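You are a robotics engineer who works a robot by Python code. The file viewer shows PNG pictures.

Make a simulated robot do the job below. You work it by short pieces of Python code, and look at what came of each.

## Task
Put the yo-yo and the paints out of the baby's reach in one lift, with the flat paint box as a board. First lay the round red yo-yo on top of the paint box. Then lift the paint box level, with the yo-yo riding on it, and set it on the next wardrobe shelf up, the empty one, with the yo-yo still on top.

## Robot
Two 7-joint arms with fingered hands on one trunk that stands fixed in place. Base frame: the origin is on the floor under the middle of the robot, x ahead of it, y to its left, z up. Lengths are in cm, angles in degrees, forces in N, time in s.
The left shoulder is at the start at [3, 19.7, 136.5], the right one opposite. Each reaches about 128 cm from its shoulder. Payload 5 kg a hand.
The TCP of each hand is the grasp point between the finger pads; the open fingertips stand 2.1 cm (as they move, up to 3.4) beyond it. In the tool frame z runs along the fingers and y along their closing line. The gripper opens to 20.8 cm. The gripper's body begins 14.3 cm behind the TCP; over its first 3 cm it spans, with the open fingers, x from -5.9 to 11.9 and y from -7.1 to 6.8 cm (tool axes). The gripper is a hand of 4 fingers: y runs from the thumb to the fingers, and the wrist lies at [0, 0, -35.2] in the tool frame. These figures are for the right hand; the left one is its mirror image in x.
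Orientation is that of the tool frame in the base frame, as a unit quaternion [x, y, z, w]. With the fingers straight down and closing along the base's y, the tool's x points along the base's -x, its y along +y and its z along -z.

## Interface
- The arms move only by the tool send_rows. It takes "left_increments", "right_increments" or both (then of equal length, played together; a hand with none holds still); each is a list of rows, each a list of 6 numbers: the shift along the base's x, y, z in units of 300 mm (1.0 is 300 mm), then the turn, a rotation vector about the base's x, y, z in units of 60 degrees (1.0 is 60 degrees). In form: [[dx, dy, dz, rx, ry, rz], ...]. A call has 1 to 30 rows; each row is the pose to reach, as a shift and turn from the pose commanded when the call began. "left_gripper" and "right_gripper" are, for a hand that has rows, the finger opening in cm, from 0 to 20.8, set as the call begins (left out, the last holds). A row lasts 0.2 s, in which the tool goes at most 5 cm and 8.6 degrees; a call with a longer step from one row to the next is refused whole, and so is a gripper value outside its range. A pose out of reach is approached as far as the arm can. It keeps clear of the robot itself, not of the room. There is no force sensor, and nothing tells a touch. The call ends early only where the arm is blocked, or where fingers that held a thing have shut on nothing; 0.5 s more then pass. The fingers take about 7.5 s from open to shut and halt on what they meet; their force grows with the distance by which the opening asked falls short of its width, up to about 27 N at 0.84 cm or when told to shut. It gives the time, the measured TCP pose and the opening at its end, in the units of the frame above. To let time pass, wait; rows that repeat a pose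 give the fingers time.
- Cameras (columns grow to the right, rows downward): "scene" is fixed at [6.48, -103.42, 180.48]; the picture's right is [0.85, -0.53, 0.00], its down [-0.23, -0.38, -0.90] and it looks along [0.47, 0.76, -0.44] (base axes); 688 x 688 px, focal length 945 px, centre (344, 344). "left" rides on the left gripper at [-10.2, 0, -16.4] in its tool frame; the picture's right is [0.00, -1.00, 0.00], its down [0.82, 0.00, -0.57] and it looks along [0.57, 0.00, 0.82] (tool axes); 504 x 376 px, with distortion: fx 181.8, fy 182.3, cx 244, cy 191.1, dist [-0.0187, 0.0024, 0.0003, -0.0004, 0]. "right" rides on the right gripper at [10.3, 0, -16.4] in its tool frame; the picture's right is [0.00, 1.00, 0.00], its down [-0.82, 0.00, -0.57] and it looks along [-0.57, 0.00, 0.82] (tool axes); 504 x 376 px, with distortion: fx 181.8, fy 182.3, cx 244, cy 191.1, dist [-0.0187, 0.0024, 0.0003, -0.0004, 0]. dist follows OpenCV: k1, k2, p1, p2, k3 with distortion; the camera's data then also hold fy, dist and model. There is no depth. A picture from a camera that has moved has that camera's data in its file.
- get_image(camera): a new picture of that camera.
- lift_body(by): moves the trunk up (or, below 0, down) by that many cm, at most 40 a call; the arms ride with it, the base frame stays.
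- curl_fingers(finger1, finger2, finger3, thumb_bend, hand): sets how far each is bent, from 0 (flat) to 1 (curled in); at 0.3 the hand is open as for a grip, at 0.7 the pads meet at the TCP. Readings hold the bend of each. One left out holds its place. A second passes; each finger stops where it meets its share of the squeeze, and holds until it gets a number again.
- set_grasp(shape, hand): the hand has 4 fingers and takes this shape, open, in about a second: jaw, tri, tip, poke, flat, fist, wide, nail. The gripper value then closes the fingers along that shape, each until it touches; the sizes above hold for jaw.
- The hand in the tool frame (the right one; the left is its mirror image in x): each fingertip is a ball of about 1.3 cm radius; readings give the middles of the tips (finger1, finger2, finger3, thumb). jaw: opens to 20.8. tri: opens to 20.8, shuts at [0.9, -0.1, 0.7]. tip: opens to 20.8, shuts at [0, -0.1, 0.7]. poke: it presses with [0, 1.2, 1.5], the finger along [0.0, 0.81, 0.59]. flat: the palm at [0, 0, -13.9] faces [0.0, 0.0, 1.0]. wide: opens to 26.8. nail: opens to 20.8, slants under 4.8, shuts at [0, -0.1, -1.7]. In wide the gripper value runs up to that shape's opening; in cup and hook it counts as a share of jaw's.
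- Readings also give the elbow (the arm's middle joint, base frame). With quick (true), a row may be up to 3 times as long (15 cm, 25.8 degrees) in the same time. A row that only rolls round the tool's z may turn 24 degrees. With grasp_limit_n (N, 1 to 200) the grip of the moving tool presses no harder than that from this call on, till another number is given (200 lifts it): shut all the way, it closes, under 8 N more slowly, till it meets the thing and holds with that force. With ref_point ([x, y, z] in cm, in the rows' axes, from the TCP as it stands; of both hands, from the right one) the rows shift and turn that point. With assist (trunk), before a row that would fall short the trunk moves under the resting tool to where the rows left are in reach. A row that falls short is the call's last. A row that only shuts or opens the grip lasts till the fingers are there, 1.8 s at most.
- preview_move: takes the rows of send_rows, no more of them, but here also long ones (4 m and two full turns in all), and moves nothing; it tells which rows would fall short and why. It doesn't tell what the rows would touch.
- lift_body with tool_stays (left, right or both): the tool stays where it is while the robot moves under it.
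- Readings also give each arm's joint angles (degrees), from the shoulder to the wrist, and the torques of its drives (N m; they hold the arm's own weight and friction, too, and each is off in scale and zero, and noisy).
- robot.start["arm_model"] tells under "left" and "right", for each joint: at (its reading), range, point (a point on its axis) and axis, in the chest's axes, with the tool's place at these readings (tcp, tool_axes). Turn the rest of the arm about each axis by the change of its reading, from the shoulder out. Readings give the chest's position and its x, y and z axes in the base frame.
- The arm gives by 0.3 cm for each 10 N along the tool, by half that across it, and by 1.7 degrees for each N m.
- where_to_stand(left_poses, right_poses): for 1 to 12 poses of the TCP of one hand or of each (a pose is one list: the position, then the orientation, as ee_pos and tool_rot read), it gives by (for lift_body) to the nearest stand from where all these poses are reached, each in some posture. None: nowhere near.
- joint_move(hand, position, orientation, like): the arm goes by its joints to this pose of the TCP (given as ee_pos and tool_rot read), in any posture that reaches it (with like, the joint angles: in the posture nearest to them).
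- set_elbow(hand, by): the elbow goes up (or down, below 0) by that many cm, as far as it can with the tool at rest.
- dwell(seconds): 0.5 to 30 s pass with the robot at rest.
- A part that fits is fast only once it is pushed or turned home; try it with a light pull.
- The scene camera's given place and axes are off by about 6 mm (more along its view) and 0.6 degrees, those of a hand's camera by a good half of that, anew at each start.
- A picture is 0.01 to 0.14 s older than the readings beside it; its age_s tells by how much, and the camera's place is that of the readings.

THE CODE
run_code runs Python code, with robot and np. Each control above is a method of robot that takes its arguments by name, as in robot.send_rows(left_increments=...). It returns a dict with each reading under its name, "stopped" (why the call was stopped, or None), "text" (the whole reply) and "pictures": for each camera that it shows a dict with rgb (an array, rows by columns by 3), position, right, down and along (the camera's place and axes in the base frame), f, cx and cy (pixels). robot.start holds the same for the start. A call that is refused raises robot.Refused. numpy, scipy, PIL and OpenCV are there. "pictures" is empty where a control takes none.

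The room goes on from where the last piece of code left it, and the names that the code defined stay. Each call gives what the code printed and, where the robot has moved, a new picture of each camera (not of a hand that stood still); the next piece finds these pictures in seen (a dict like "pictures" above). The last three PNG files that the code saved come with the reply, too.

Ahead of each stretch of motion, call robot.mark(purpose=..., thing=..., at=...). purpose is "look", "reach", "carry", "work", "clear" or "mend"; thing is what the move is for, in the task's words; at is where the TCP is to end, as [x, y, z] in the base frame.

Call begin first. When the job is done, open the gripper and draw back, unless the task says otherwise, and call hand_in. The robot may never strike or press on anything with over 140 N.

Request:
begin()

```text
The code runs in /workdir/runs/start0.
time: 0.0
left_ee_pos: [51.26, 20.58, 145.63]
left_tool_rot: [0.0, 1.0, 0.0, -0.001]
left_opening: 20.79
left_shape: jaw
left_bend: [0.3, 0.3, 0.3, 0.3]
left_fingertips: [[-3.67, 11.7, 0.84], [-0.05, 11.68, 0.76], [3.74, 11.72, 0.81], [-0.05, -11.98, 0.63]]
left_joint angles: [-11.8, 1.9, 5.2, 100.7, -19.5, 83.8, 110.2]
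left_joint torques: [-8.7, -22.94, 9.05, -21.33, -0.06, 0.14, 0.19]
left_elbow: [8.91, 34.43, 181.51]
right_ee_pos: [62.53, -18.53, 140.46]
right_tool_rot: [0.0, 1.0, 0.0, 0.0]
right_opening: 20.79
right_shape: jaw
right_bend: [0.3, 0.3, 0.3, 0.3]
right_fingertips: [[3.75, 11.65, 0.9], [0.0, 11.62, 0.89], [-3.74, 11.6, 0.91], [-0.01, -11.91, 0.6]]
right_joint angles: [-9.4, 15.9, 5.5, 90.3, -21.2, 79.8, -70.4]
right_joint torques: [-10.3, -36.97, 10.89, -20.75, -0.29, 0.0, -0.76]
right_elbow: [20.13, -32.06, 179.65]
trunk travel left (down, up): [-21.7, 27.3]
chest position: [0.4, 0.07, 136.2]
chest axes: [[1.0, 0.0, -0.003], [0.0, 1.0, -0.0002], [0.003, 0.0002, 1.0]]
at 0 s; pictures: scene, right, left
```

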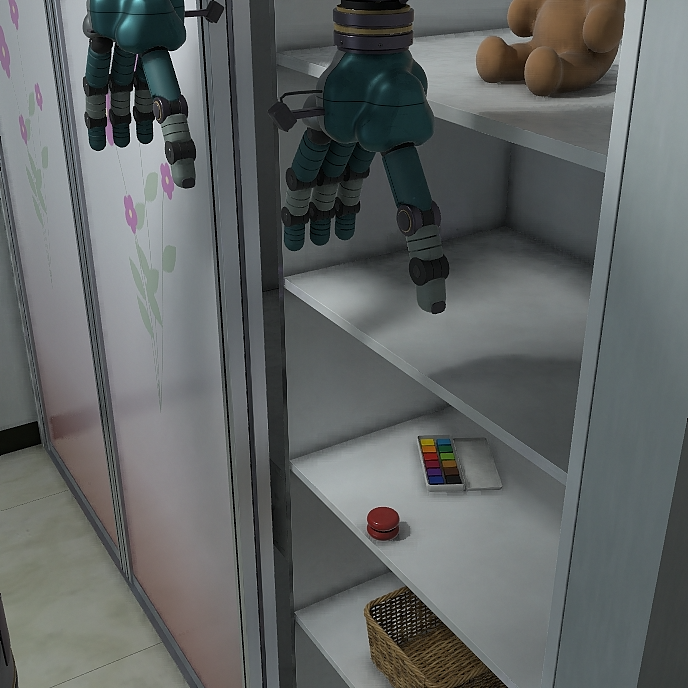

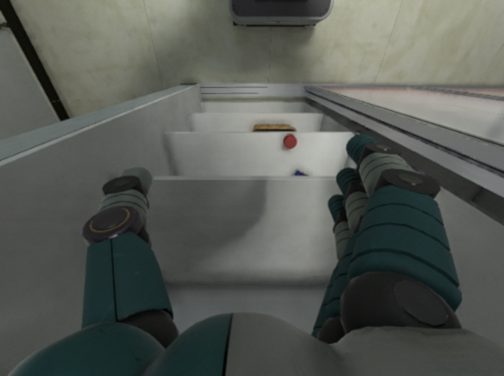

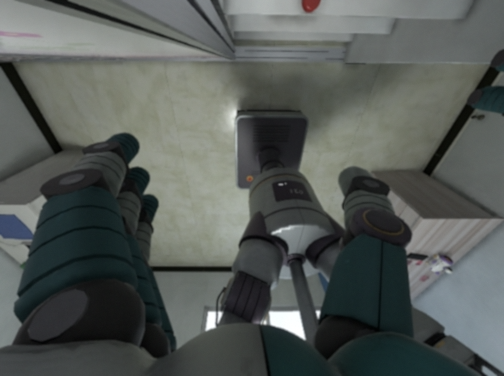

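```python
import numpy as np, cv2
from PIL import Image
S=robot.start
print(S.keys())
for k,p in S['pictures'].items():
    print(k,{a:b for a,b in p.items() if a!='rgb'})
print(S['arm_model'])
def crop(p,box,s,name):
    im=Image.fromarray(p['rgb']).crop(box)
    im=im.resize((int(im.width*s),int(im.height*s)),Image.BICUBIC); im.save(name)
crop(S['pictures']['scene'],(340,410,540,570),5,'a.png')
crop(S['pictures']['right'],(150,70,380,300),4,'b.png')
crop(S['pictures']['left'],(200,0,480,120),4,'c.png')
```

```text
dict_keys(['stopped', 'text', 'time', 'left_ee_pos', 'left_tool_rot', 'left_opening', 'left_shape', 'left_bend', 'left_fingertips', 'left_joint angles', 'left_joint torques', 'left_elbow', 'right_ee_pos', 'right_tool_rot', 'right_opening', 'right_shape', 'right_bend', 'right_fingertips', 'right_joint angles', 'right_joint torques', 'right_elbow', 'trunk travel left (down, up)', 'chest position', 'chest axes', 'pictures', 'arm_model'])
scene {'position': array([   6.48, -103.42,  180.48]), 'right': array([ 0.8502, -0.5265,  0.    ]), 'down': array([-0.233 , -0.3762, -0.8968]), 'along': array([ 0.4722,  0.7624, -0.4425]), 'f': 945.1, 'cx': 344.0, 'cy': 344.0, 'age_s': 0.108}
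right {'position': array([ 52.34, -18.65, 156.67]), 'right': array([5.3e-03, 1.0e+00, 7.0e-04]), 'down': array([ 0.8205, -0.0047,  0.5716]), 'along': array([ 0.5716, -0.0024, -0.8206]), 'f': 181.8, 'cx': 244.0, 'cy': 191.1, 'fy': 182.3, 'dist': array([-0.0187,  0.0024,  0.0003, -0.0004,  0.    ]), 'model': 'radial', 'age_s': 0.032}
left {'position': array([ 61.48,  20.77, 162.07]), 'right': array([ 6.3e-03, -1.0e+00,  1.0e-04]), 'down': array([-0.8205, -0.0051,  0.5716]), 'along': array([-0.5716, -0.0036, -0.8205]), 'f': 181.8, 'cx': 244.0, 'cy': 191.1, 'fy': 182.3, 'dist': array([-0.0187,  0.0024,  0.0003, -0.0004,  0.    ]), 'model': 'radial', 'age_s': 0.034}
{'left': {'at': [-11.82, 1.89, 5.16, 100.7, -19.47, 83.77, 110.18], 'range': [[-129.0, 129.0], [-84.0, 118.0], [-147.0, 147.0], [2.0, 147.0], [-164.0, 164.0], [-115.0, 115.0], [-172.0, 172.0]], 'point': [[2.64, 13.56, -16.54], [2.59, 19.66, 0.18], [3.01, 24.49, 13.69], [8.12, 34.52, 45.53], [22.2, 30.87, 48.1], [50.23, 20.57, 44.98], [50.27, 20.57, 37.98]], 'axis': [[-0.0028, 0.3427, 0.9394], [0.2058, 0.9195, -0.3349], [-0.0295, -0.3362, -0.9413], [0.293, 0.8975, -0.3297], [-0.9336, 0.343, 0.1039], [0.345, 0.9386, 0.002], [-0.005, -0.0003, 1.0]], 'slides': [False, False, False, False, False, False, False], 'tcp': [50.41, 20.58, 9.77], 'tool_axes': [[-1.0, 0.0, -0.005], [0.0, 1.0, 0.0003], [0.005, 0.0003, -1.0]]}, 'right': {'at': [-9.43, 15.9, 5.47, 90.28, -21.24, 79.84, -70.38], 'range': [[-129.0, 129.0], [-84.0, 118.0], [-147.0, 147.0], [2.0, 147.0], [-164.0, 164.0], [-115.0, 115.0], [-172.0, 172.0]], 'point': [[2.64, -13.61, -16.54], [2.59, -19.71, 0.18], [6.43, -23.84, 13.37], [19.39, -32.06, 43.45], [33.67, -28.62, 44.98], [61.54, -18.7, 39.82], [61.58, -18.7, 32.82]], 'axis': [[0.0028, 0.3431, -0.9393], [-0.1648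, 0.9266, 0.3379], [0.2674, -0.2878, 0.9196], [-0.2546, 0.8993, 0.3555], [0.928, 0.3306, -0.1718], [-0.3358, 0.9419, -0.0015], [0.005, 0.0002, -1.0]], 'slides': [False, False, False, False, False, False, False], 'tcp': [61.72, -18.69, 4.61], 'tool_axes': [[-1.0, -0.0001, -0.005], [-0.0001, 1.0, 0.0002], [0.005, 0.0002, -1.0]]}}
at 0 s; pictures: a.png, b.png, c.png
```

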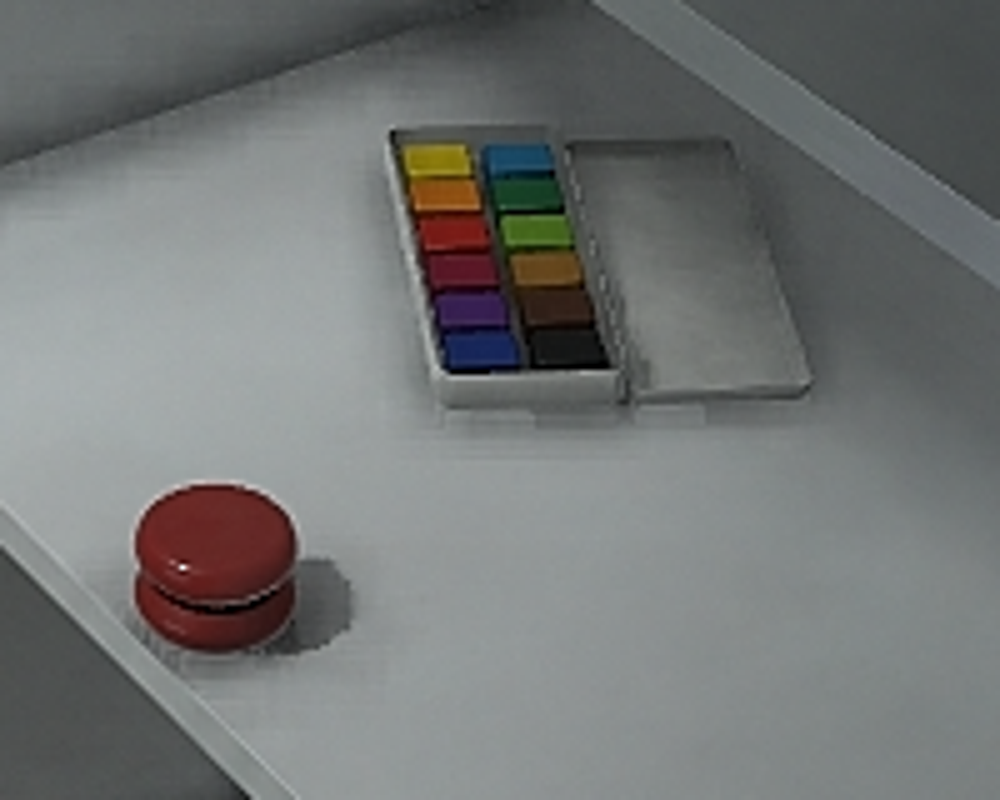

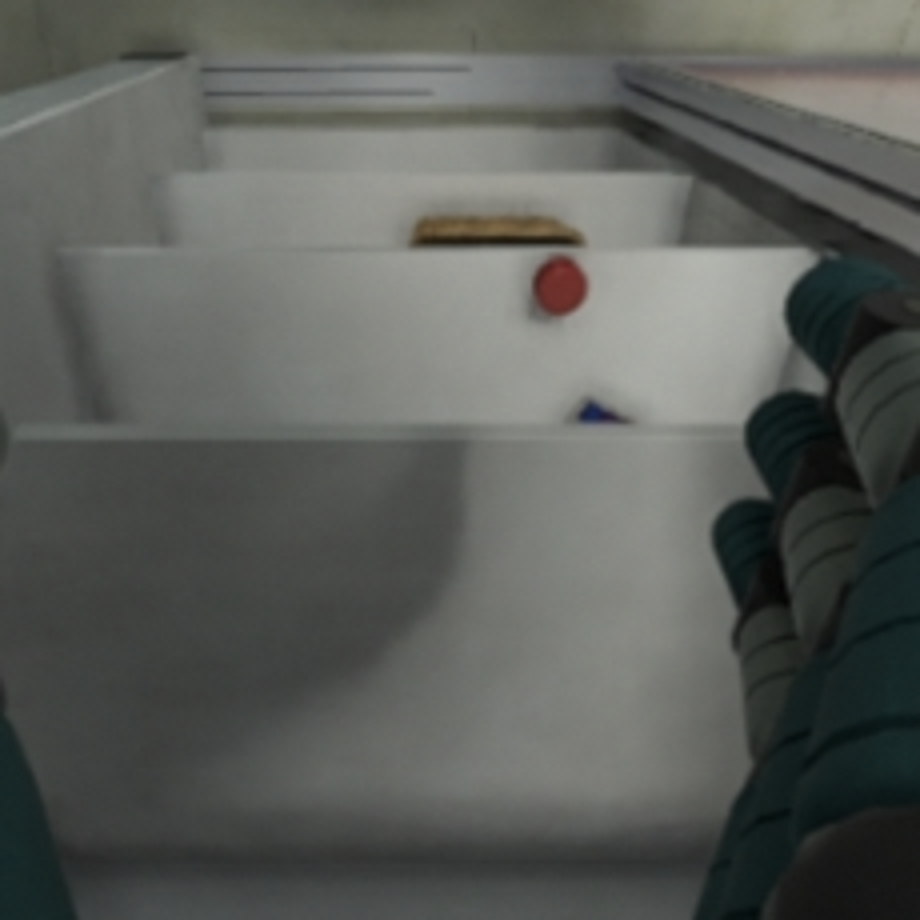

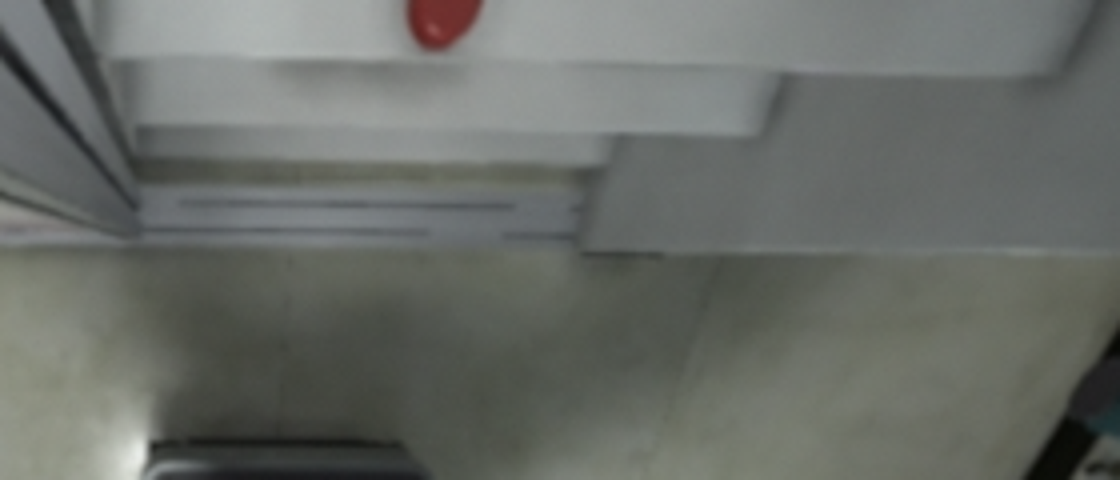

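```python
def ray(p,u,v):
    if 'dist' in p:
        K=np.array([[p['f'],0,p['cx']],[0,p['fy'],p['cy']],[0,0,1]])
        x,y=cv2.undistortPoints(np.array([[[u,v]]],float),K,np.array(p['dist'],float))[0,0]
    else:
        x,y=(u-p['cx'])/p['f'],(v-p['cy'])/p['f']
    d=x*np.array(p['right'])+y*np.array(p['down'])+np.array(p['along'])
    return np.array(p['position'],float),d/np.linalg.norm(d)
def proj(p,X):
    X=np.atleast_2d(np.array(X,float))-p['position']
    c=np.stack([X@p['right'],X@p['down'],X@p['along']],1)
    if 'dist' in p:
        K=np.array([[p['f'],0,p['cx']],[0,p['fy'],p['cy']],[0,0,1]])
        return cv2.projectPoints(c,np.zeros(3),np.zeros(3),K,np.array(p['dist'],float))[0][:,0]
    return np.stack([p['cx']+p['f']*c[:,0]/c[:,2],p['cy']+p['f']*c[:,1]/c[:,2]],1)
def tri(rs):
    A=np.zeros((3,3));b=np.zeros(3)
    for o,d in rs:
        M=np.eye(3)-np.outer(d,d);A+=M;b+=M@o
    X=np.linalg.solve(A,b)
    return X,[round(float(np.linalg.norm(np.cross(X-o,d))),2) for o,d in rs]
def onp(p,u,v,val,ax=2):
    o,d=ray(p,u,v);return o+d*(val-o[ax])/d[ax]
np.set_printoptions(precision=2,suppress=True)
sc,rc,lc=[S['pictures'][k] for k in('scene','right','left')]
print('yoyo top',tri([ray(sc,340+217/5-.5,410+535/5-.5),ray(rc,150+560/4-.5,70+287/4-.5)]))
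print('blue',tri([ray(sc,340+480/5-.5,410+348/5-.5),ray(rc,150+595/4-.5,70+412/4-.5)]))
for z in (70,75,80,85):
    print(z,'front edge sc',onp(sc,294,459,z),onp(sc,400,570,z),'rc',onp(rc,166,132,z),onp(rc,352,132,z),'lc',onp(lc,228,14.5,z),onp(lc,460,19,z))
for z in (105,110,115,120):
    print(z,'front edge sc',onp(sc,286,278,z),onp(sc,565,472,z),'rc',onp(rc,155,179,z),onp(rc,335,179,z))
crop(sc,(260,0,688,344),2.5,'a.png')
crop(sc,(260,344,688,688),2.5,'b.png')
```

```text
yoyo top (array([76.86, -1.26, 88.37]), [0.22, 0.22])
blue (array([91.92,  5.01, 86.38]), [0.43, 0.43])
70 front edge sc [86.37 45.69 70.  ] [84.99  4.42 70.  ] rc [ 78.32 -55.82  70.  ] [78.69 32.87 70.  ] lc [77.2  26.79 70.  ] [ 77.36 -61.25  70.  ]
75 front edge sc [82.75 38.94 75.  ] [81.44 -0.46 75.  ] rc [ 76.82 -53.68  75.  ] [77.17 29.9  75.  ] lc [76.35 26.47 75.  ] [ 76.5 -56.8  75. ]
80 front edge sc [79.14 32.19 80.  ] [77.89 -5.34 80.  ] rc [ 75.32 -51.53  80.  ] [75.65 26.92 80.  ] lc [75.49 26.14 80.  ] [ 75.64 -52.34  80.  ]
85 front edge sc [75.52 25.44 85.  ] [ 74.33 -10.22  85.  ] rc [ 73.82 -49.39  85.  ] [74.13 23.95 85.  ] lc [74.64 25.81 85.  ] [ 74.78 -47.89  85.  ]
105 front edge sc [ 93.17  59.71 105.  ] [ 92.06 -24.68 105.  ] rc [ 83.27 -48.34 105.  ] [ 83.61  11.51 105.  ]
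110 front edge sc [ 87.43  48.9  110.  ] [ 86.39 -29.89 110.  ] rc [ 80.28 -45.46 110.  ] [ 80.58   8.6  110.  ]
115 front edge sc [ 81.69  38.1  115.  ] [ 80.73 -35.11 115.  ] rc [ 77.28 -42.59 115.  ] [ 77.56   5.68 115.  ]
120 front edge sc [ 75.94  27.29 120.  ] [ 75.06 -40.33 120.  ] rc [ 74.29 -39.72 120.  ] [ 74.53   2.76 120.  ]
at 0 s; pictures: a.png, b.png
```

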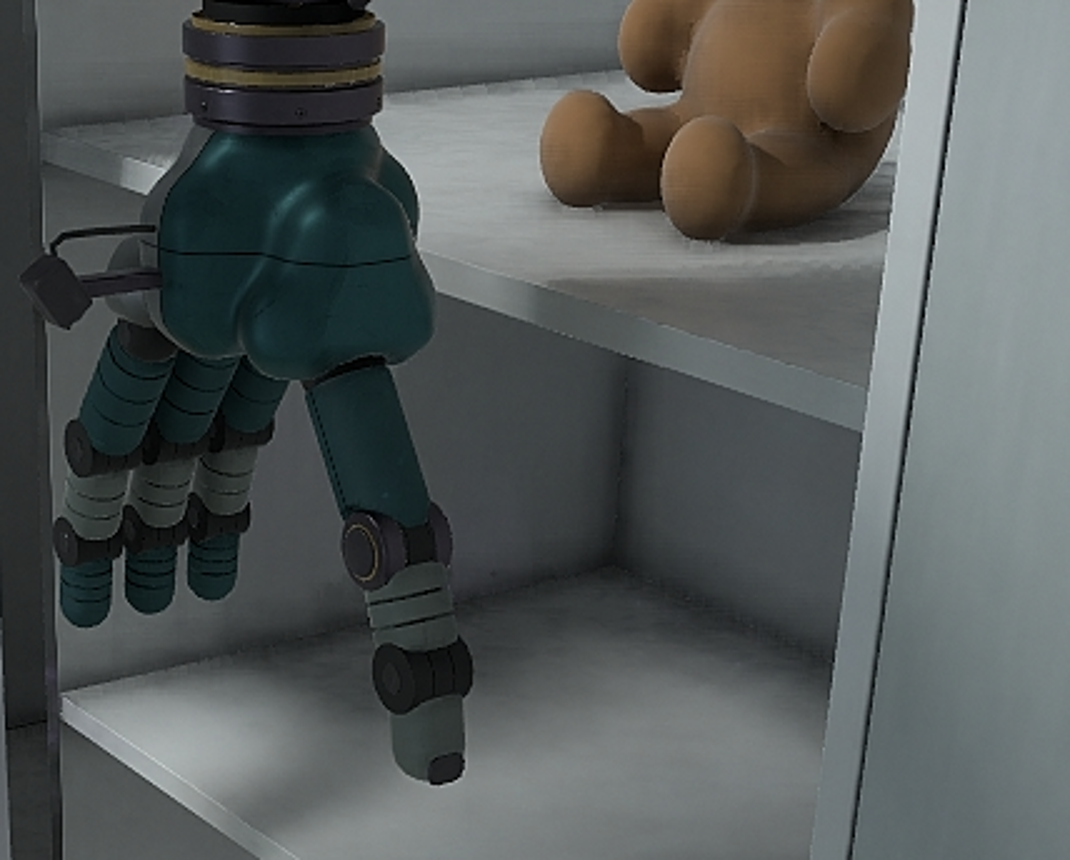

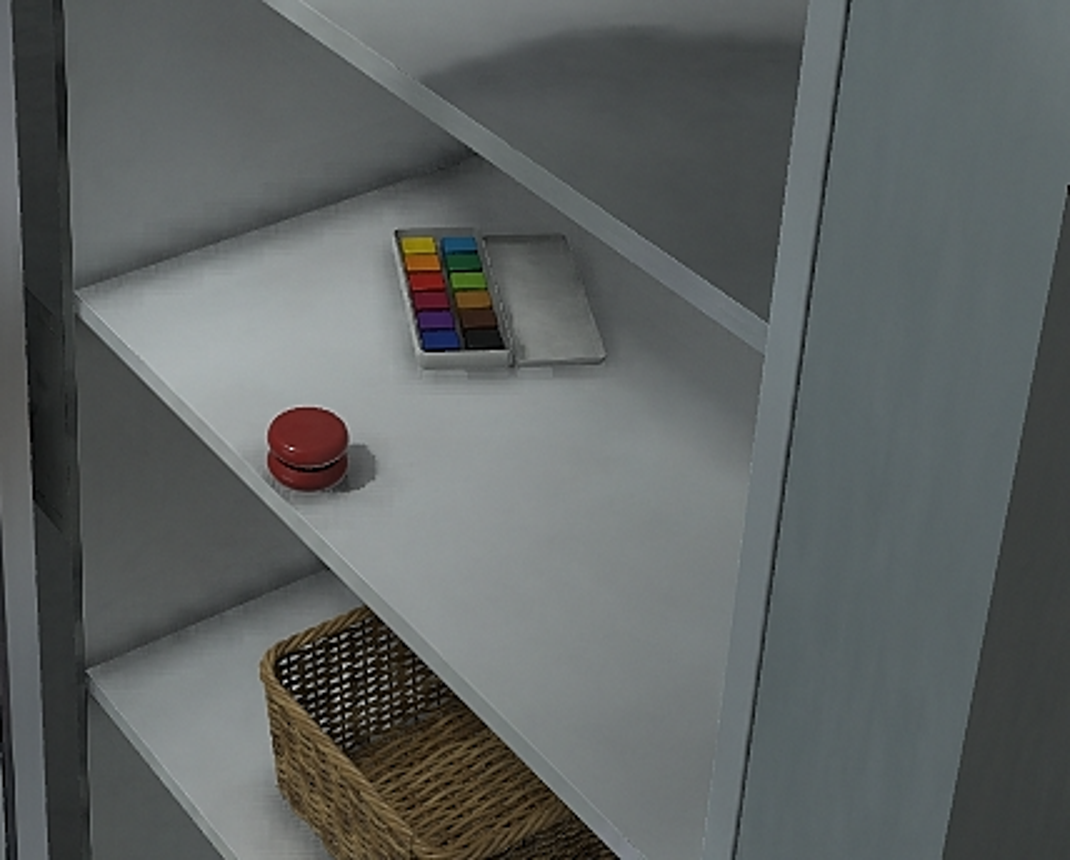

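```python
def s5(u,v): return 340+u/5-.5,410+v/5-.5
zs=85
for n,(u,v,z) in dict(trayNLb=(447,408,zs),trayNRb=(620,404,zs),lidNLb=(632,402,zs),lidNRb=(808,394,zs),
   trayNLt=(440,374,zs+1.6),trayNRt=(618,370,zs+1.6),trayFLt=(388,128,zs+1.6),trayFRt=(552,126,zs+1.6),lidFL=(565,142,zs+.6),lidFR=(730,139,zs+.6),lidNRt=(812,380,zs+.6)).items():
    print(n,onp(sc,*s5(u,v),z))
print('back corner',onp(sc,506,227,120.7), onp(sc,449,406,85))
print('top shelf',[onp(sc,278,53,z) for z in(155,156,157)],[onp(sc,606,156,z) for z in(155,156,157)])
print('under top shelf',onp(sc,605,171,74.5,0),onp(sc,606,156,74.5,0))
print('mid shelf',onp(sc,567,473,74.5,0),onp(sc,566,485,74.5,0))
print('door floor lc',onp(lc,235,59,0),onp(lc,234,46,0),'side panel',onp(lc,346,63,0),onp(lc,365,63,0))
print('rc',onp(rc,304,86,0),onp(rc,305,97,0),onp(rc,199,84,0),onp(rc,181,84,0))
for x in (60,62,64,66):
    print(x,'side panel',onp(sc,612,100,x,0),onp(sc,545,660,x,0),onp(sc,629,100,x,0),'door',onp(sc,241,100,x,0),onp(sc,270,600,x,0),onp(sc,276,100,x,0))
ims=[robot.get_image(camera='scene')['pictures']['scene'] for i in range(6)]
avg=np.mean([i['rgb'].astype(float) for i in ims],0)
P=dict(rgb=np.clip(avg*1.4,0,255).astype(np.uint8))
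crop(P,(405,425,515,505),10,'a.png')
crop(P,(355,495,420,555),12,'b.png')
crop(P,(0,0,344,688),2,'c.png')
```

```text
trayNLb [90.52  4.28 85.  ]
trayNRb [95.77  1.3  85.  ]
lidNLb [96.2   1.18 85.  ]
lidNRb [101.72  -1.68  85.  ]
trayNLt [90.1   4.23 86.6 ]
trayNRt [95.47  1.18 86.6 ]
trayFLt [97.97 18.23 86.6 ]
trayFRt [103.3  15.1  86.6]
lidFL [104.05  15.19  85.6 ]
lidFR [109.48  12.08  85.6 ]
lidNRt [101.79  -1.74  85.6 ]
back corner [123.12  26.2  120.7 ] [111.49  25.94  85.  ]
top shelf [array([ 80.69,  36.71, 155.  ]), array([ 77.78,  31.21, 156.  ]), array([ 74.87,  25.71, 157.  ])] [array([ 79.25, -36.73, 155.  ]), array([ 76.39, -39.35, 156.  ]), array([ 73.53, -41.96, 157.  ])]
under top shelf [ 74.5  -41.19 155.22] [ 74.5  -41.08 156.66]
mid shelf [ 74.5  -41.15 120.54] [ 74.5  -41.22 118.96]
door floor lc [65.23 27.3   0.  ] [72.73 27.84  0.  ] side panel [ 63.78 -54.41   0.  ] [ 64.03 -68.54   0.  ]
rc [65.41 26.66  0.  ] [72.89 28.76  0.  ] [ 63.76 -52.28   0.  ] [ 63.62 -65.79   0.  ]
60 side panel [ 60.   -54.27 165.88] [ 60.  -54.6 111.4] [ 60.   -55.87 166.16] door [ 60.     8.19 154.8 ] [60.    6.23 73.38] [ 60.    -1.49 156.52]
62 side panel [ 62.   -52.44 165.34] [ 62.   -52.77 108.82] [ 62.   -54.09 165.63] door [ 62.    12.36 153.84] [62.   10.32 69.38] [ 62.     2.32 155.62]
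64 side panel [ 64.   -50.6  164.79] [ 64.   -50.95 106.23] [ 64.   -52.32 165.09] door [ 64.    16.53 152.88] [64.   14.42 65.38] [ 64.     6.13 154.73]
66 side panel [ 66.   -48.76 164.24] [ 66.   -49.12 103.65] [ 66.   -50.54 164.56] door [ 66.    20.7  151.92] [66.   18.52 61.37] [ 66.     9.94 153.83]
at 0 s; pictures: a.png, b.png, c.png
```

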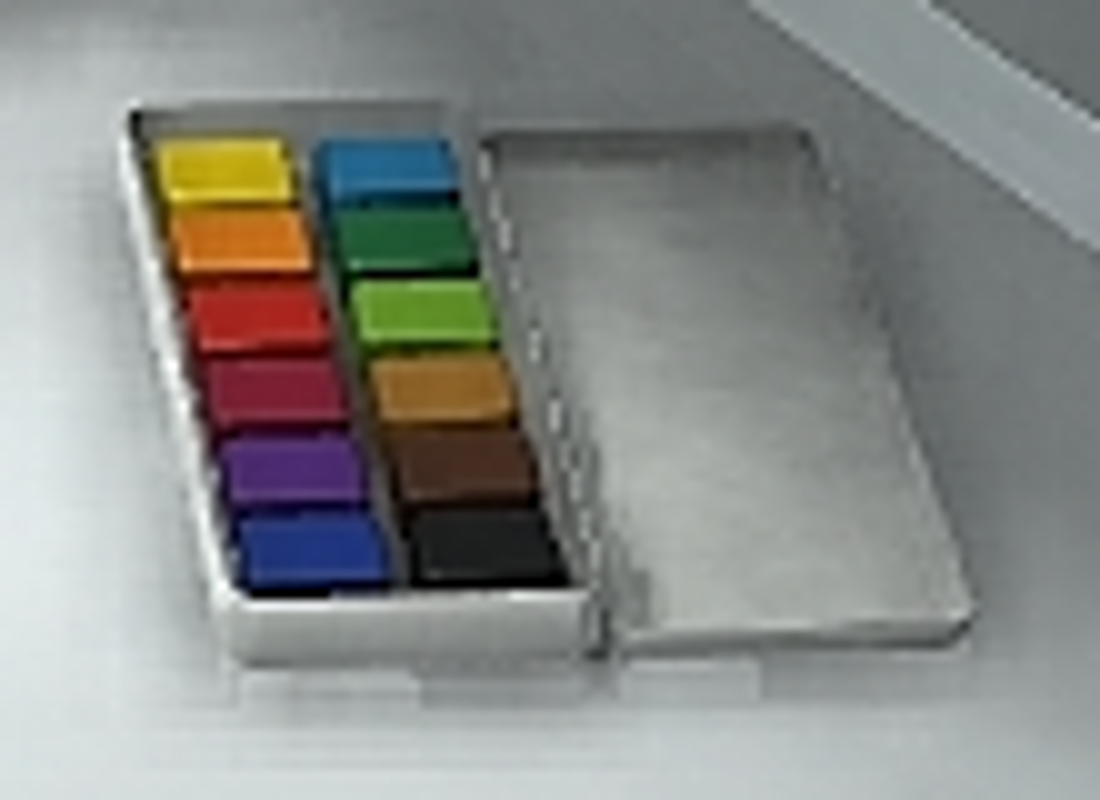

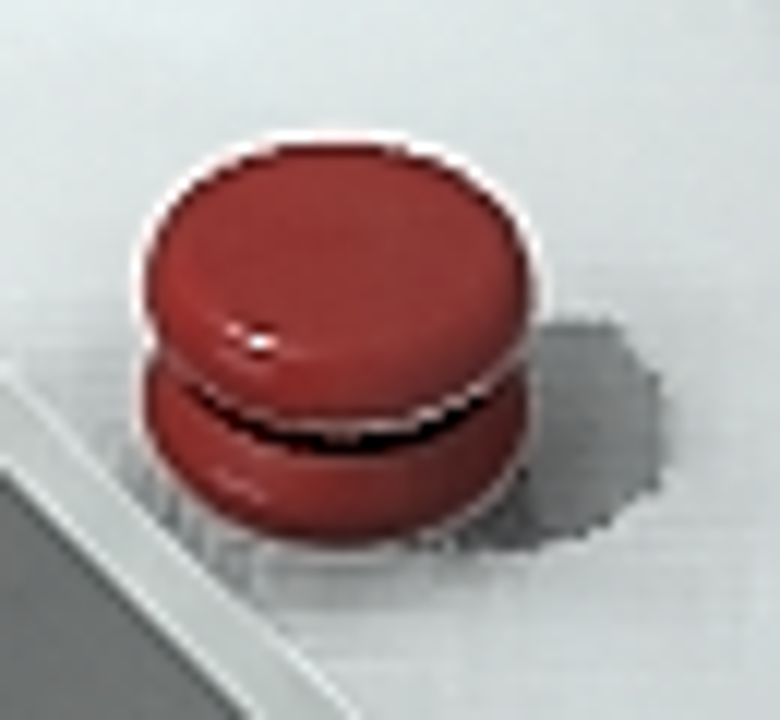

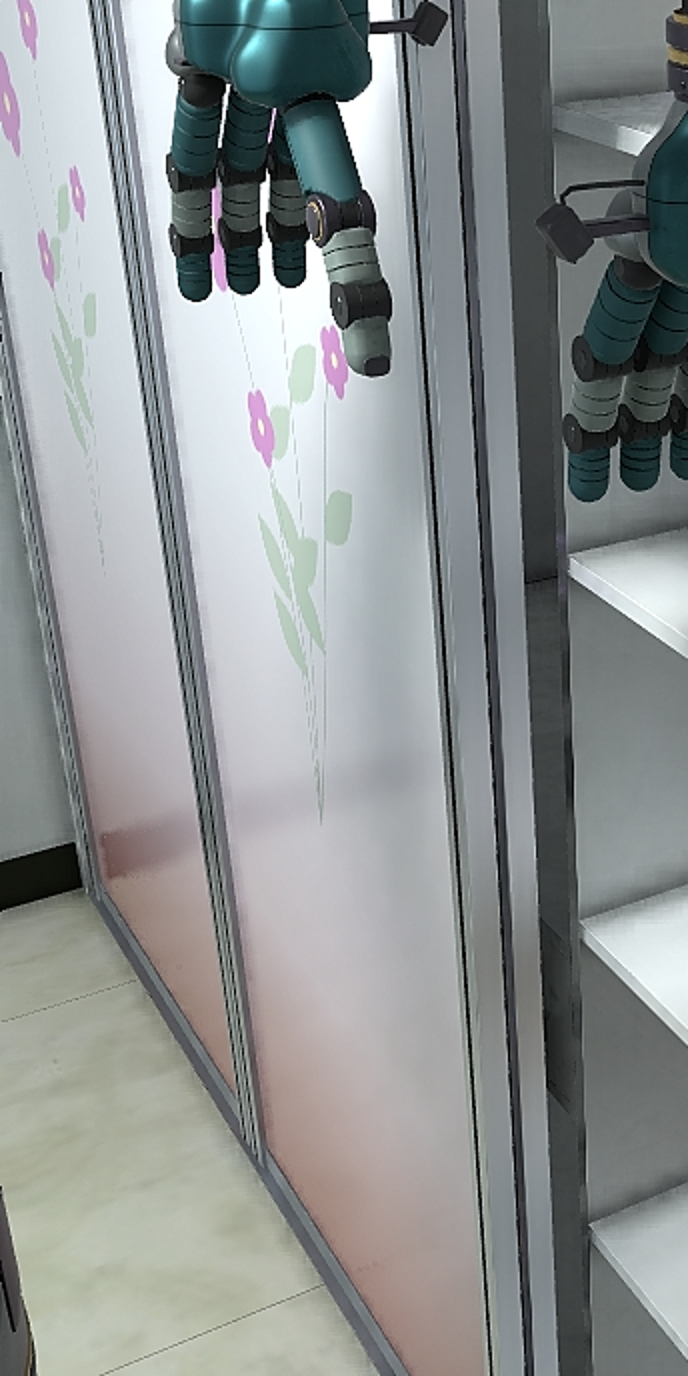

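```python
from scipy.spatial.transform import Rotation as Ro, Slerp
from scipy.optimize import least_squares
AM=S['arm_model']['right']
CH=np.array(S['chest position']);CA=np.array(S['chest axes']).T
def fk(q,ch=None,ca=None):
    ch=CH if ch is None else ch; ca=CA if ca is None else ca
    R=np.eye(3);t=np.zeros(3);pts=[]
    for i in range(7):
        p=np.array(AM['point'][i]);a=np.array(AM['axis'][i]);a=a/np.linalg.norm(a)
        pts.append(R@p+t)
        Ri=Ro.from_rotvec(a*np.radians(q[i]-AM['at'][i])).as_matrix()
        t=R@(p-Ri@p)+t;R=R@Ri
    tcp=R@np.array(AM['tcp'])+t;T=R@np.array(AM['tool_axes']).T
    return ca@tcp+ch,ca@T,np.array(pts)@ca.T+ch
q0=np.array(S['right_joint angles'])
print(fk(q0))
def ori(az,pit,roll=0):
    a,p=np.radians([az,pit])
    z=np.array([np.cos(p)*np.cos(a),np.cos(p)*np.sin(a),-np.sin(p)])
    x=np.array([np.sin(p)*np.cos(a),np.sin(p)*np.sin(a),np.cos(p)])
    M=np.stack([x,np.cross(z,x),z],1)
    return Ro.from_rotvec(np.radians(roll)*np.array([np.cos(a),np.sin(a),0])).as_matrix()@M
rng=np.array(AM['range'])
def ik(P,M,qi,ez=None,dz=0):
    ch=CH+[0,0,dz]
    def f(q):
        p,T,pts=fk(q,ch)
        r=list(p-P)+list(30*Ro.from_matrix(T@M.T).as_rotvec())
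        if ez is not None:r.append(0.1*(pts[3][2]-ez))
        else: r+=list(1e-3*(q-qi))
        return r
    s=least_squares(f,np.clip(qi,rng[:,0]+1,rng[:,1]-1),bounds=(rng[:,0],rng[:,1]))
    return s.x,s.cost
rs=np.random.RandomState(0)
for dz in (0,-20):
  sols=[]
  for k in range(25):
    q,c=ik(np.array([96.7,9.7,87.5]),ori(60.6,40),rs.uniform(rng[:,0],rng[:,1]),ez=110,dz=dz)
    if c<1e-3 and not any(np.abs(q-s).max()<2 for s in sols):
        sols.append(q);print(dz,q,fk(q,CH+[0,0,dz])[2][3])
```

```text
(array([ 62.14, -18.59, 140.61]), array([[-1., -0.,  0.],
       [-0.,  1.,  0.],
       [-0.,  0., -1.]]), array([[  2.99, -13.54, 119.65],
       [  2.99, -19.64, 136.38],
       [  6.87, -23.77, 149.55],
       [ 19.92, -31.99, 179.6 ],
       [ 34.21, -28.55, 181.08],
       [ 62.06, -18.62, 175.82],
       [ 62.08, -18.62, 168.82]]))
0 [  30.66  117.86  104.18   57.46 -105.63   55.52   44.24] [ 41.93 -29.42 110.  ]
0 [  30.64  117.87  104.23   57.41   74.36  -55.52 -135.81] [ 41.93 -29.41 110.  ]
-20 [ -32.86  109.61 -111.26   68.49  149.09   92.04   -0.31] [ 43.46   5.42 110.  ]
-20 [  29.59   88.22   76.81   68.48  103.77  -45.35 -120.44] [ 46.67 -38.59 110.  ]
-20 [ 29.61  88.21  76.81  68.52 -76.26  45.36  59.61] [ 46.66 -38.6  110.  ]
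at 0 s; pictures: none, as the robot has not moved
```

```python
M0=ori(60.6,40)
yo=np.array([77.0,-1.3,86.7])
pre=yo-M0[:,2]*12+[0,0,2]
print(pre)
for ez in (105,110,115):
    q,c=ik(pre,M0,np.array([29.6,88.2,76.8,68.5,-76.3,45.4,59.6]),ez=ez,dz=-20);print(ez,q,c,fk(q,CH+[0,0,-20])[2][[3,5]])
qp,c=ik(pre,M0,np.array([29.6,88.2,76.8,68.5,-76.3,45.4,59.6]),ez=110,dz=-20)
hp=np.array([[x,y,z] for x in(-5,5) for y in(-13.5,13,17.7) for z in (2,)]+[[13,0,-16]])
for s in np.linspace(0,1,11):
    p,T,pts=fk(q0+(qp-q0)*s,CH+[0,0,-20]);H=hp@T.T+p
    print(round(s,1),p,'z',T[:,2],'maxx',H[H[:,0].argmax()],'el',pts[3],'wr',pts[5])
R0=Ro.from_quat(S['right_tool_rot'])
rv=(Ro.from_matrix(M0)*R0.inv()).as_rotvec(degrees=True);print(rv,np.linalg.norm(rv))
r=robot.preview_move(right_increments=[list((pre-np.array(S['right_ee_pos']))/30)+list(rv/60)])
print(r)
print(robot.where_to_stand(right_poses=[list(pre)+list(Ro.from_matrix(M0).as_quat()),[96.7,9.7,87.5]+list(Ro.from_matrix(M0).as_quat())]))
```

```text
[72.49 -9.31 96.41]
105 [ 65.22  86.91  96.39 113.35 -85.43  61.01  73.78] 2.1177031360553383e-27 [[ 26.89 -59.73 105.  ]
 [ 59.24 -32.81 119.04]]
110 [ 65.68  80.21  91.49 113.35 -80.66  53.86  72.75] 6.086990277197226e-26 [[ 26.32 -61.15 110.  ]
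 [ 59.24 -32.81 119.04]]
115 [ 65.58  73.72  86.67 113.35 -75.39  47.04  70.87] 4.921335554789474e-28 [[ 25.93 -61.83 115.  ]
 [ 59.24 -32.81 119.04]]
0.0 [ 62.14 -18.59 120.61] z [ 0.  0. -1.] maxx [ 67.15 -32.08 118.61] el [ 19.92 -31.99 159.6 ] wr [ 62.06 -18.62 155.82]
0.1 [ 63.23 -18.12 112.77] z [-0.06 -0.05 -1.  ] maxx [ 70.81  -1.57 109.49] el [ 24.99 -32.6  157.06] wr [ 65.23 -16.34 147.88]
0.2 [ 63.57 -17.29 105.25] z [-0.1  -0.07 -0.99] maxx [ 73.44  -2.17 101.22] el [ 29.53 -34.25 153.65] wr [ 67.16 -14.97 140.2 ]
0.3 [ 63.34 -15.88  98.44] z [-0.13 -0.04 -0.99] maxx [75.33 -2.43 94.23] el [ 33.28 -36.79 149.47] wr [ 67.96 -14.33 133.32]
0.4 [ 62.85 -13.82  92.76] z [-0.14  0.01 -0.99] maxx [76.84 -2.36 88.88] el [ 36.02 -40.06 144.65] wr [ 67.88 -14.32 127.6 ]
0.5 [ 62.47 -11.22  88.59] z [-0.13  0.11 -0.99] maxx [78.32 -2.24 85.36] el [ 37.57 -43.82 139.33] wr [ 67.21 -14.96 123.28]
0.6 [62.66 -8.44 86.26] z [-0.1   0.23 -0.97] maxx [80.02 -2.58 83.75] el [ 37.85 -47.82 133.64] wr [ 66.2  -16.38 120.38]
0.7 [63.74 -6.05 85.97] z [-0.04  0.36 -0.93] maxx [82.02 -4.   83.91] el [ 36.81 -51.81 127.73] wr [ 65.   -18.74 118.79]
0.8 [65.9  -4.84 87.73] z [ 0.07  0.49 -0.87] maxx [84.14 -7.09 85.53] el [ 34.47 -55.53 121.74] wr [ 63.58 -22.23 118.26]
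0.9 [68.99 -5.67 91.34] z [ 0.2   0.6  -0.77] maxx [87.2  -4.56 94.46] el [ 30.93 -58.72 115.79] wr [ 61.77 -26.93 118.46]
1.0 [72.49 -9.31 96.41] z [ 0.38  0.67 -0.64] maxx [ 90.24 -13.86  98.96] el [ 26.32 -61.15 110.  ] wr [ 59.24 -32.81 119.04]
[  51.52   30.11 -110.49] 125.57946376160103
{'stopped': None, 'text': 'every row is in reach\nright fingertips at the last pose, as now bent (base frame): [[84.0, -12.5, 98.7], [82.8, -14.5, 95.9], [81.7, -16.6, 93.1], [62.2, -3.2, 96.1]]', 'every row is in reach': '', 'right fingertips at the last pose, as now bent (base frame)': [[84.0, -12.5, 98.7], [82.8, -14.5, 95.9], [81.7, -16.6, 93.1], [62.2, -3.2, 96.1]], 'pictures': {}}
{'stopped': None, 'text': 'by: -20.0', 'by': -20.0, 'pictures': {}}
at 0 s; pictures: scene
```

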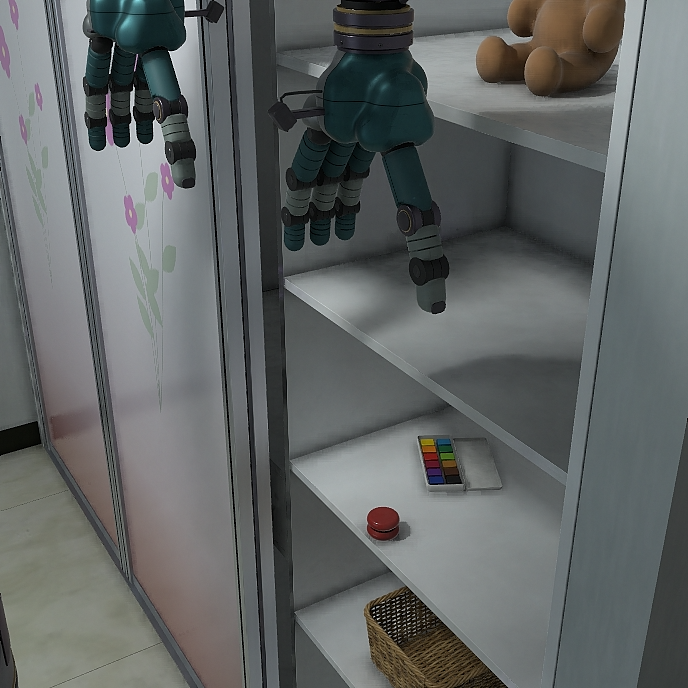

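```python
hp=np.array([[x,y,z] for x in(-5.2,5.2) for y in(-13.5,13) for z in (2,)]+[[13,0,-16]])
for pre in ([60,-12,103],[62,-12,104],[58,-12,102]):
    qp,c=ik(np.array(pre),M0,np.array([29.6,88.2,76.8,68.5,-76.3,45.4,59.6]),ez=112,dz=-20)
    print(pre,qp,c)
    for s in np.linspace(0,1,11):
        p,T,pts=fk(q0+(qp-q0)*s,CH+[0,0,-20]);H=hp@T.T+p
        print('  ',round(s,1),p,'maxx',H[H[:,0].argmax()],'el',pts[3],'wr',pts[5])
crop(lc,(0,0,504,376),2.5,'a.png')
print(onp(lc,375,172,0),onp(lc,420,172,0))
```

```text
[60, -12, 103] [ 77.76  77.14 102.82 129.07 -75.75  58.15  79.12] 8.323070954887883e-28
   0.0 [ 62.14 -18.59 120.61] maxx [ 67.35 -32.08 118.61] el [ 19.92 -31.99 159.6 ] wr [ 62.06 -18.62 155.82]
   0.1 [ 61.65 -18.07 112.03] maxx [ 68.69  -6.22 108.86] el [ 24.77 -33.01 157.05] wr [ 64.71 -16.46 147.07]
   0.2 [ 60.26 -17.27 104.22] maxx [ 68.82  -6.75 100.21] el [ 29.   -35.2  153.64] wr [ 65.8  -15.25 138.94]
   0.3 [ 58.3  -15.91  97.62] maxx [68.21 -6.85 93.18] el [ 32.3  -38.39 149.49] wr [ 65.57 -14.79 132.05]
   0.4 [ 56.22 -13.93  92.59] maxx [67.39 -6.49 88.11] el [ 34.4  -42.36 144.74] wr [ 64.36 -14.98 126.83]
   0.5 [ 54.55 -11.48  89.44] maxx [66.85 -5.95 85.19] el [ 35.11 -46.82 139.55] wr [ 62.55 -15.91 123.45]
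   0.6 [53.72 -8.98 88.36] maxx [66.93 -5.76 84.45] el [ 34.33 -51.47 134.05] wr [ 60.4  -17.72 121.8 ]
   0.7 [54.03 -7.05 89.37] maxx [67.69 -6.56 85.73] el [ 32.03 -55.96 128.42] wr [ 57.96 -20.61 121.63]
   0.8 [55.49 -6.46 92.37] maxx [68.91 -8.99 88.68] el [ 28.26 -59.99 122.78] wr [ 55.08 -24.65 122.51]
   0.9 [57.72 -7.94 97.05] maxx [71.45 -5.59 99.51] el [ 23.16 -63.23 117.27] wr [ 51.47 -29.73 123.99]
   1.0 [ 60. -12. 103.] maxx [ 73.72 -14.13 105.7 ] el [ 16.94 -65.4  112.  ] wr [ 46.75 -35.5  125.63]
[62, -12, 104] [ 75.34  77.44 103.33 126.08 -75.53  59.62  78.64] 2.0248836567686857e-22
   0.0 [ 62.14 -18.59 120.61] maxx [ 67.35 -32.08 118.61] el [ 19.92 -31.99 159.6 ] wr [ 62.06 -18.62 155.82]
   0.1 [ 61.8  -17.83 112.3 ] maxx [ 68.8   -5.95 109.16] el [ 24.78 -32.91 157.07] wr [ 64.73 -16.24 147.35]
   0.2 [ 60.62 -16.81 104.72] maxx [ 69.14  -6.23 100.78] el [ 29.06 -34.98 153.69] wr [ 65.93 -14.82 139.47]
   0.3 [ 58.91 -15.29  98.29] maxx [68.79 -6.15 93.96] el [ 32.43 -38.03 149.58] wr [ 65.86 -14.18 132.79]
   0.4 [ 57.1  -13.21  93.4 ] maxx [68.26 -5.67 89.05] el [ 34.65 -41.86 144.86] wr [ 64.87 -14.25 127.73]
   0.5 [ 55.68 -10.72  90.34] maxx [68.   -5.09 86.25] el [ 35.54 -46.18 139.69] wr [ 63.29 -15.11 124.44]
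   0.6 [55.09 -8.25 89.31] maxx [68.32 -4.94 85.58] el [ 34.98 -50.72 134.21] wr [ 61.38 -16.92 122.86]
   0.7 [55.6  -6.41 90.36] maxx [69.3  -5.85 86.89] el [ 32.95 -55.15 128.57] wr [ 59.2  -19.87 122.7 ]
   0.8 [57.22 -5.96 93.38] maxx [70.68 -8.45 89.83] el [ 29.49 -59.17 122.91] wr [ 56.59 -24.05 123.58]
   0.9 [59.59 -7.64 98.06] maxx [ 73.3   -5.26 100.59] el [ 24.71 -62.47 117.35] wr [ 53.24 -29.37 125.03]
   1.0 [ 62. -12. 104.] maxx [ 75.72 -14.13 106.7 ] el [ 18.81 -64.79 112.  ] wr [ 48.75 -35.5  126.63]
[58, -12, 102] [ 80.19  76.87 102.31 131.99 -76.06  56.72  79.52] 3.823073495767956e-28
   0.0 [ 62.14 -18.59 120.61] maxx [ 67.35 -32.08 118.61] el [ 19.92 -31.99 159.6 ] wr [ 62.06 -18.62 155.82]
   0.1 [ 61.51 -18.32 111.76] maxx [ 68.57  -6.49 108.56] el [ 24.76 -33.1  157.02] wr [ 64.68 -16.68 146.79]
   0.2 [ 59.9  -17.73 103.73] maxx [68.5  -7.27 99.65] el [ 28.95 -35.41 153.59] wr [ 65.67 -15.68 138.41]
   0.3 [ 57.69 -16.54  96.95] maxx [67.62 -7.56 92.41] el [ 32.17 -38.75 149.4 ] wr [ 65.27 -15.4  131.32]
   0.4 [ 55.34 -14.66  91.8 ] maxx [66.51 -7.31 87.18] el [ 34.14 -42.86 144.62] wr [ 63.85 -15.72 125.95]
   0.5 [ 53.4  -12.24  88.56] maxx [65.69 -6.8  84.16] el [ 34.67 -47.46 139.4 ] wr [ 61.8  -16.71 122.47]
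   0.6 [52.35 -9.71 87.42] maxx [65.52 -6.56 83.36] el [ 33.66 -52.2  133.89] wr [ 59.39 -18.53 120.78]
   0.7 [52.46 -7.69 88.41] maxx [66.08 -7.26 84.61] el [ 31.08 -56.76 128.25] wr [ 56.7  -21.35 120.58]
   0.8 [53.75 -6.95 91.38] maxx [67.13 -9.52 87.56] el [ 27.   -60.77 122.64] wr [ 53.56 -25.25 121.47]
   0.9 [55.85 -8.23 96.06] maxx [69.59 -5.91 98.46] el [ 21.58 -63.93 117.18] wr [ 49.7  -30.1  122.96]
   1.0 [ 58. -12. 102.] maxx [ 71.72 -14.13 104.7 ] el [ 15.05 -65.94 112.  ] wr [ 44.75 -35.5  124.63]
[ -26.83 -113.74    0.  ] [ -26.35 -160.92    0.  ]
at 0 s; pictures: a.png
```

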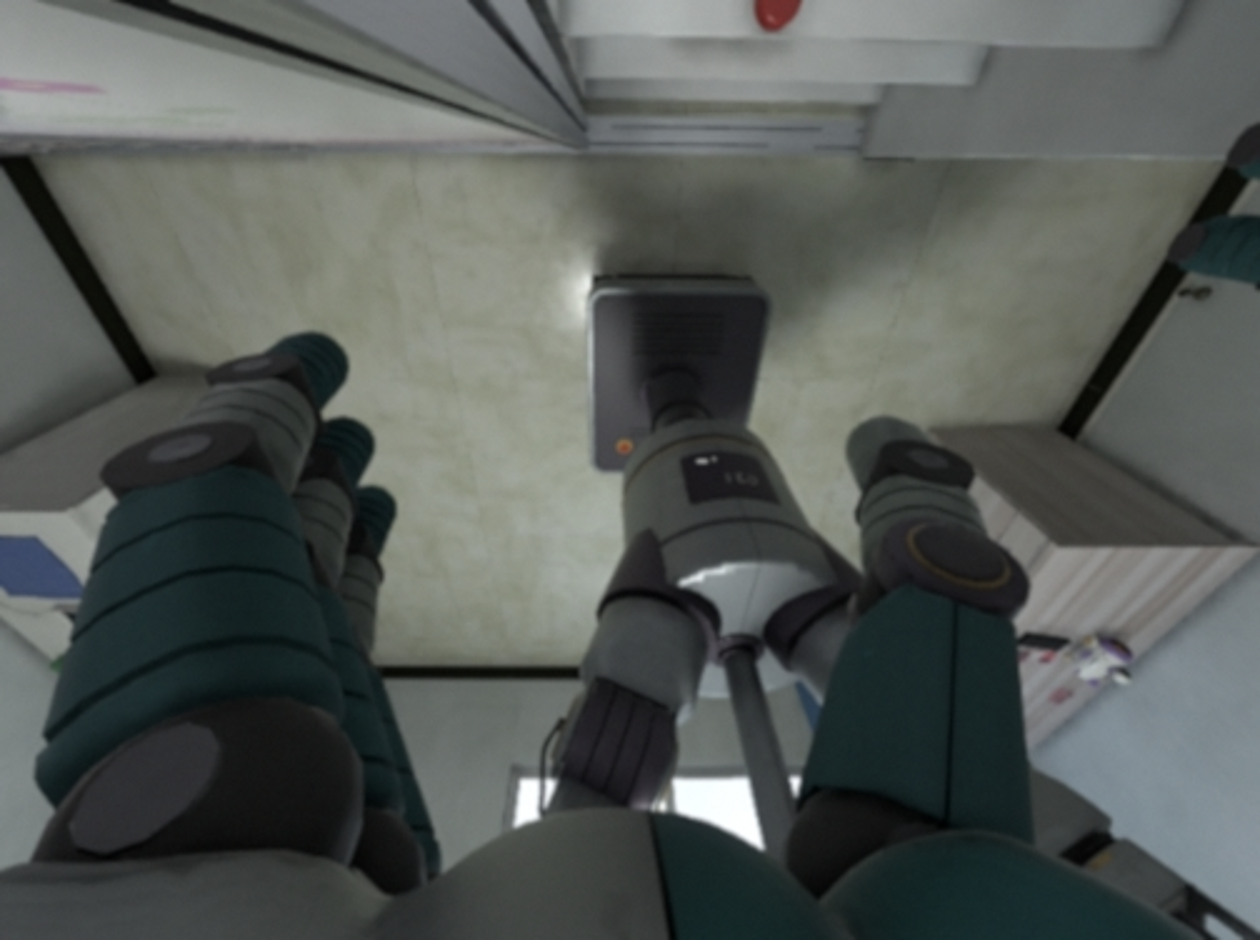

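```python
def show(r):
    global L
    L=r
    print('stopped',r['stopped'])
    for k in r:
        if k.startswith('right') or k in('time','chest position','trunk travel left (down, up)','left_ee_pos'):print(k,r[k])
robot.mark(purpose='reach',thing='yo-yo',at=[76.5,-2.3,87.8])
r=robot.set_grasp(shape='tip',hand='right');show(r)
r=robot.lift_body(by=-20);show(r)
```

```text
stopped None
time 0.9
left_ee_pos [51.27, 20.56, 145.67]
right_ee_pos [62.56, -18.55, 140.44]
right_tool_rot [0.0, 1.0, 0.0, 0.0]
right_opening 20.79
right_shape tip
right_bend [0.01, 0.3, 0.01, 0.24]
right_fingertips [[3.7, 16.19, -1.65], [0.0, 11.62, 0.89], [-3.78, 16.18, -1.75], [0.08, -11.99, 0.64]]
right_joint angles [-9.4, 15.9, 5.5, 90.2, -21.2, 79.9, -70.4]
right_joint torques [-10.27, -36.63, 11.42, -21.43, -0.27, -0.16, -0.73]
right_elbow [20.19, -31.81, 179.96]
trunk travel left (down, up) [-21.7, 27.3]
chest position [0.42, 0.07, 136.2]
stopped None
time 3.9
left_ee_pos [51.17, 20.63, 125.78]
right_ee_pos [62.49, -18.66, 120.43]
right_tool_rot [0.0, 1.0, 0.0, 0.0]
right_opening 20.79
right_shape tip
right_bend [0.0, 0.3, 0.0, 0.3]
right_fingertips [[3.68, 16.41, -2.04], [0.0, 11.62, 0.89], [-3.72, 16.33, -2.0], [0.06, -11.94, 0.58]]
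right_joint angles [-9.3, 16.0, 5.6, 90.1, -21.3, 79.9, -70.4]
right_joint torques [-10.17, -36.44, 11.37, -21.96, -0.35, -0.25, -0.73]
right_elbow [20.02, -32.28, 159.72]
trunk travel left (down, up) [-1.7, 47.3]
chest position [0.32, 0.0, 116.3]
at 4 s; pictures: scene, right, left
```

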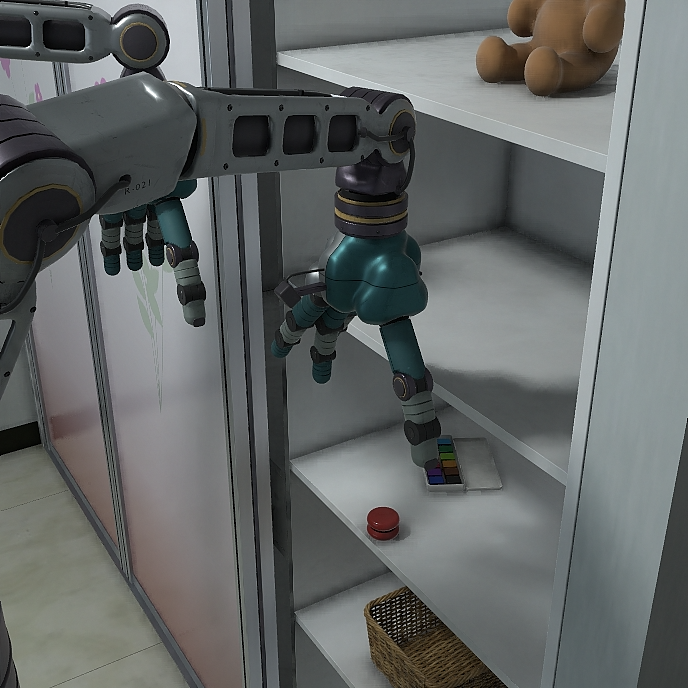

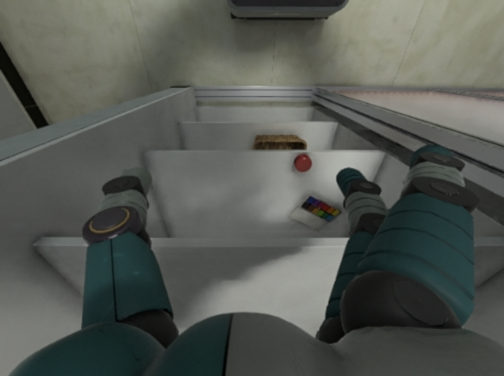

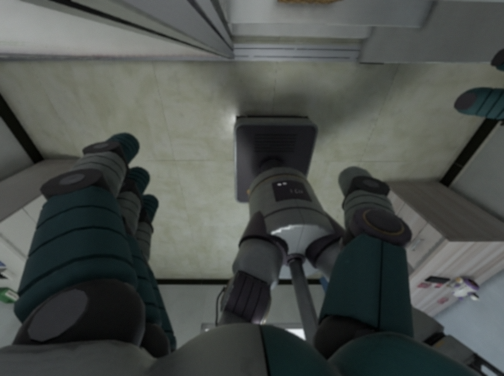

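```python
V=[dict(rc),dict(seen['right'])]
CP=np.array([62.5,-18.6,120.45]);CR=Ro.from_quat([0,1,0,0])
def ease(n):
    t=np.arange(1,n+1)/n
    return 0.35*t+0.65*(3*t*t-2*t**3)
def bez(ps,s):
    ps=[np.array(p,float) for p in ps]
    while len(ps)>1: ps=[a+(b-a)*s for a,b in zip(ps,ps[1:])]
    return ps[0]
def path(P,M=None,n=10,via=()):
    R1=CR if M is None else Ro.from_matrix(M)
    sl=Slerp([0,1],Ro.concatenate([CR,R1]))
    return [(bez([CP,*via,P],s),sl(min(s,1.0))) for s in ease(n)]
def rows(pt): return [[float(v) for v in list((p-CP)/30)+list((R*CR.inv()).as_rotvec(degrees=True)/60)] for p,R in pt]
def go(pt,**k):
    global CP,CR
    r=robot.send_rows(right_increments=rows(pt),**k)
    CP,CR=pt[-1];show(r);print('cmd',CP,'rot err',(Ro.from_quat(r['right_tool_rot'])*CR.inv()).as_rotvec(degrees=True))
    return r
hp=np.array([[5,17.7,-2],[-5,17.7,-2],[0,13,2],[0,-13.5,2],[13,0,-16],[6.3,7,-15],[-6.3,7,-15],[-6.3,-7,-15],[0,0,-35.2]])
M1=ori(60.6,39,-3);print(M1)
pt=path([60,-12,102],M1,n=22,via=[[56,-16,110]])
for p,R in pt[::2]+pt[-1:]:
    H=R.apply(hp)+p;print(p,H[H[:,0].argmax()],H[H[:,1].argmax()])
print(robot.preview_move(right_increments=rows(pt))['text'])
crop(seen['right'],(260,135,360,240),9,'a.png')
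```

```text
[[ 0.27  0.87  0.41]
 [ 0.57 -0.49  0.66]
 [ 0.78  0.05 -0.63]]
[ 62.25 -18.5  120.04] [ 68.94 -12.02 135.1 ] [ 57.94  -0.66 122.41]
[ 61.52 -18.17 118.78] [ 69.31 -13.4  133.95] [ 59.37  -0.13 122.28]
[ 60.64 -17.7  117.07] [ 71.03  -2.91 121.  ] [ 61.54   0.1  122.02]
[ 59.78 -17.11 115.05] [ 72.99  -5.02 119.69] [ 64.32  -0.39 121.53]
[ 59.07 -16.42 112.85] [ 74.78  -7.98 117.8 ] [ 67.4   -1.86 120.66]
[ 58.62 -15.65 110.61] [ 76.04 -11.54 115.31] [ 70.39  -4.32 119.3 ]
[ 58.48 -14.84 108.44] [ 76.56 -15.26 112.32] [ 72.88  -7.5  117.43]
[ 58.61 -14.04 106.45] [ 76.33 -18.69 109.06] [ 74.64 -10.94 115.16]
[ 58.97 -13.28 104.71] [ 75.62 -14.17 112.72] [ 46.42  -9.51 100.88]
[ 59.42 -12.64 103.31] [ 75.98 -16.79 110.44] [ 47.52  -6.64 100.37]
[ 59.85 -12.16 102.32] [ 75.99 -18.6  108.66] [ 48.65  -4.67 100.1 ]
[ 60. -12. 102.] [ 75.95 -19.16 108.06] [ 49.08  -4.06 100.04]
every row is in reach
right fingertips at the last pose, as now bent (base frame): [[74.4, -19.3, 107.1], [70.4, -17.2, 102.1], [72.4, -23.5, 101.3], [49.8, -5.8, 101.1]]
at 4 s; pictures: scene, a.png
```

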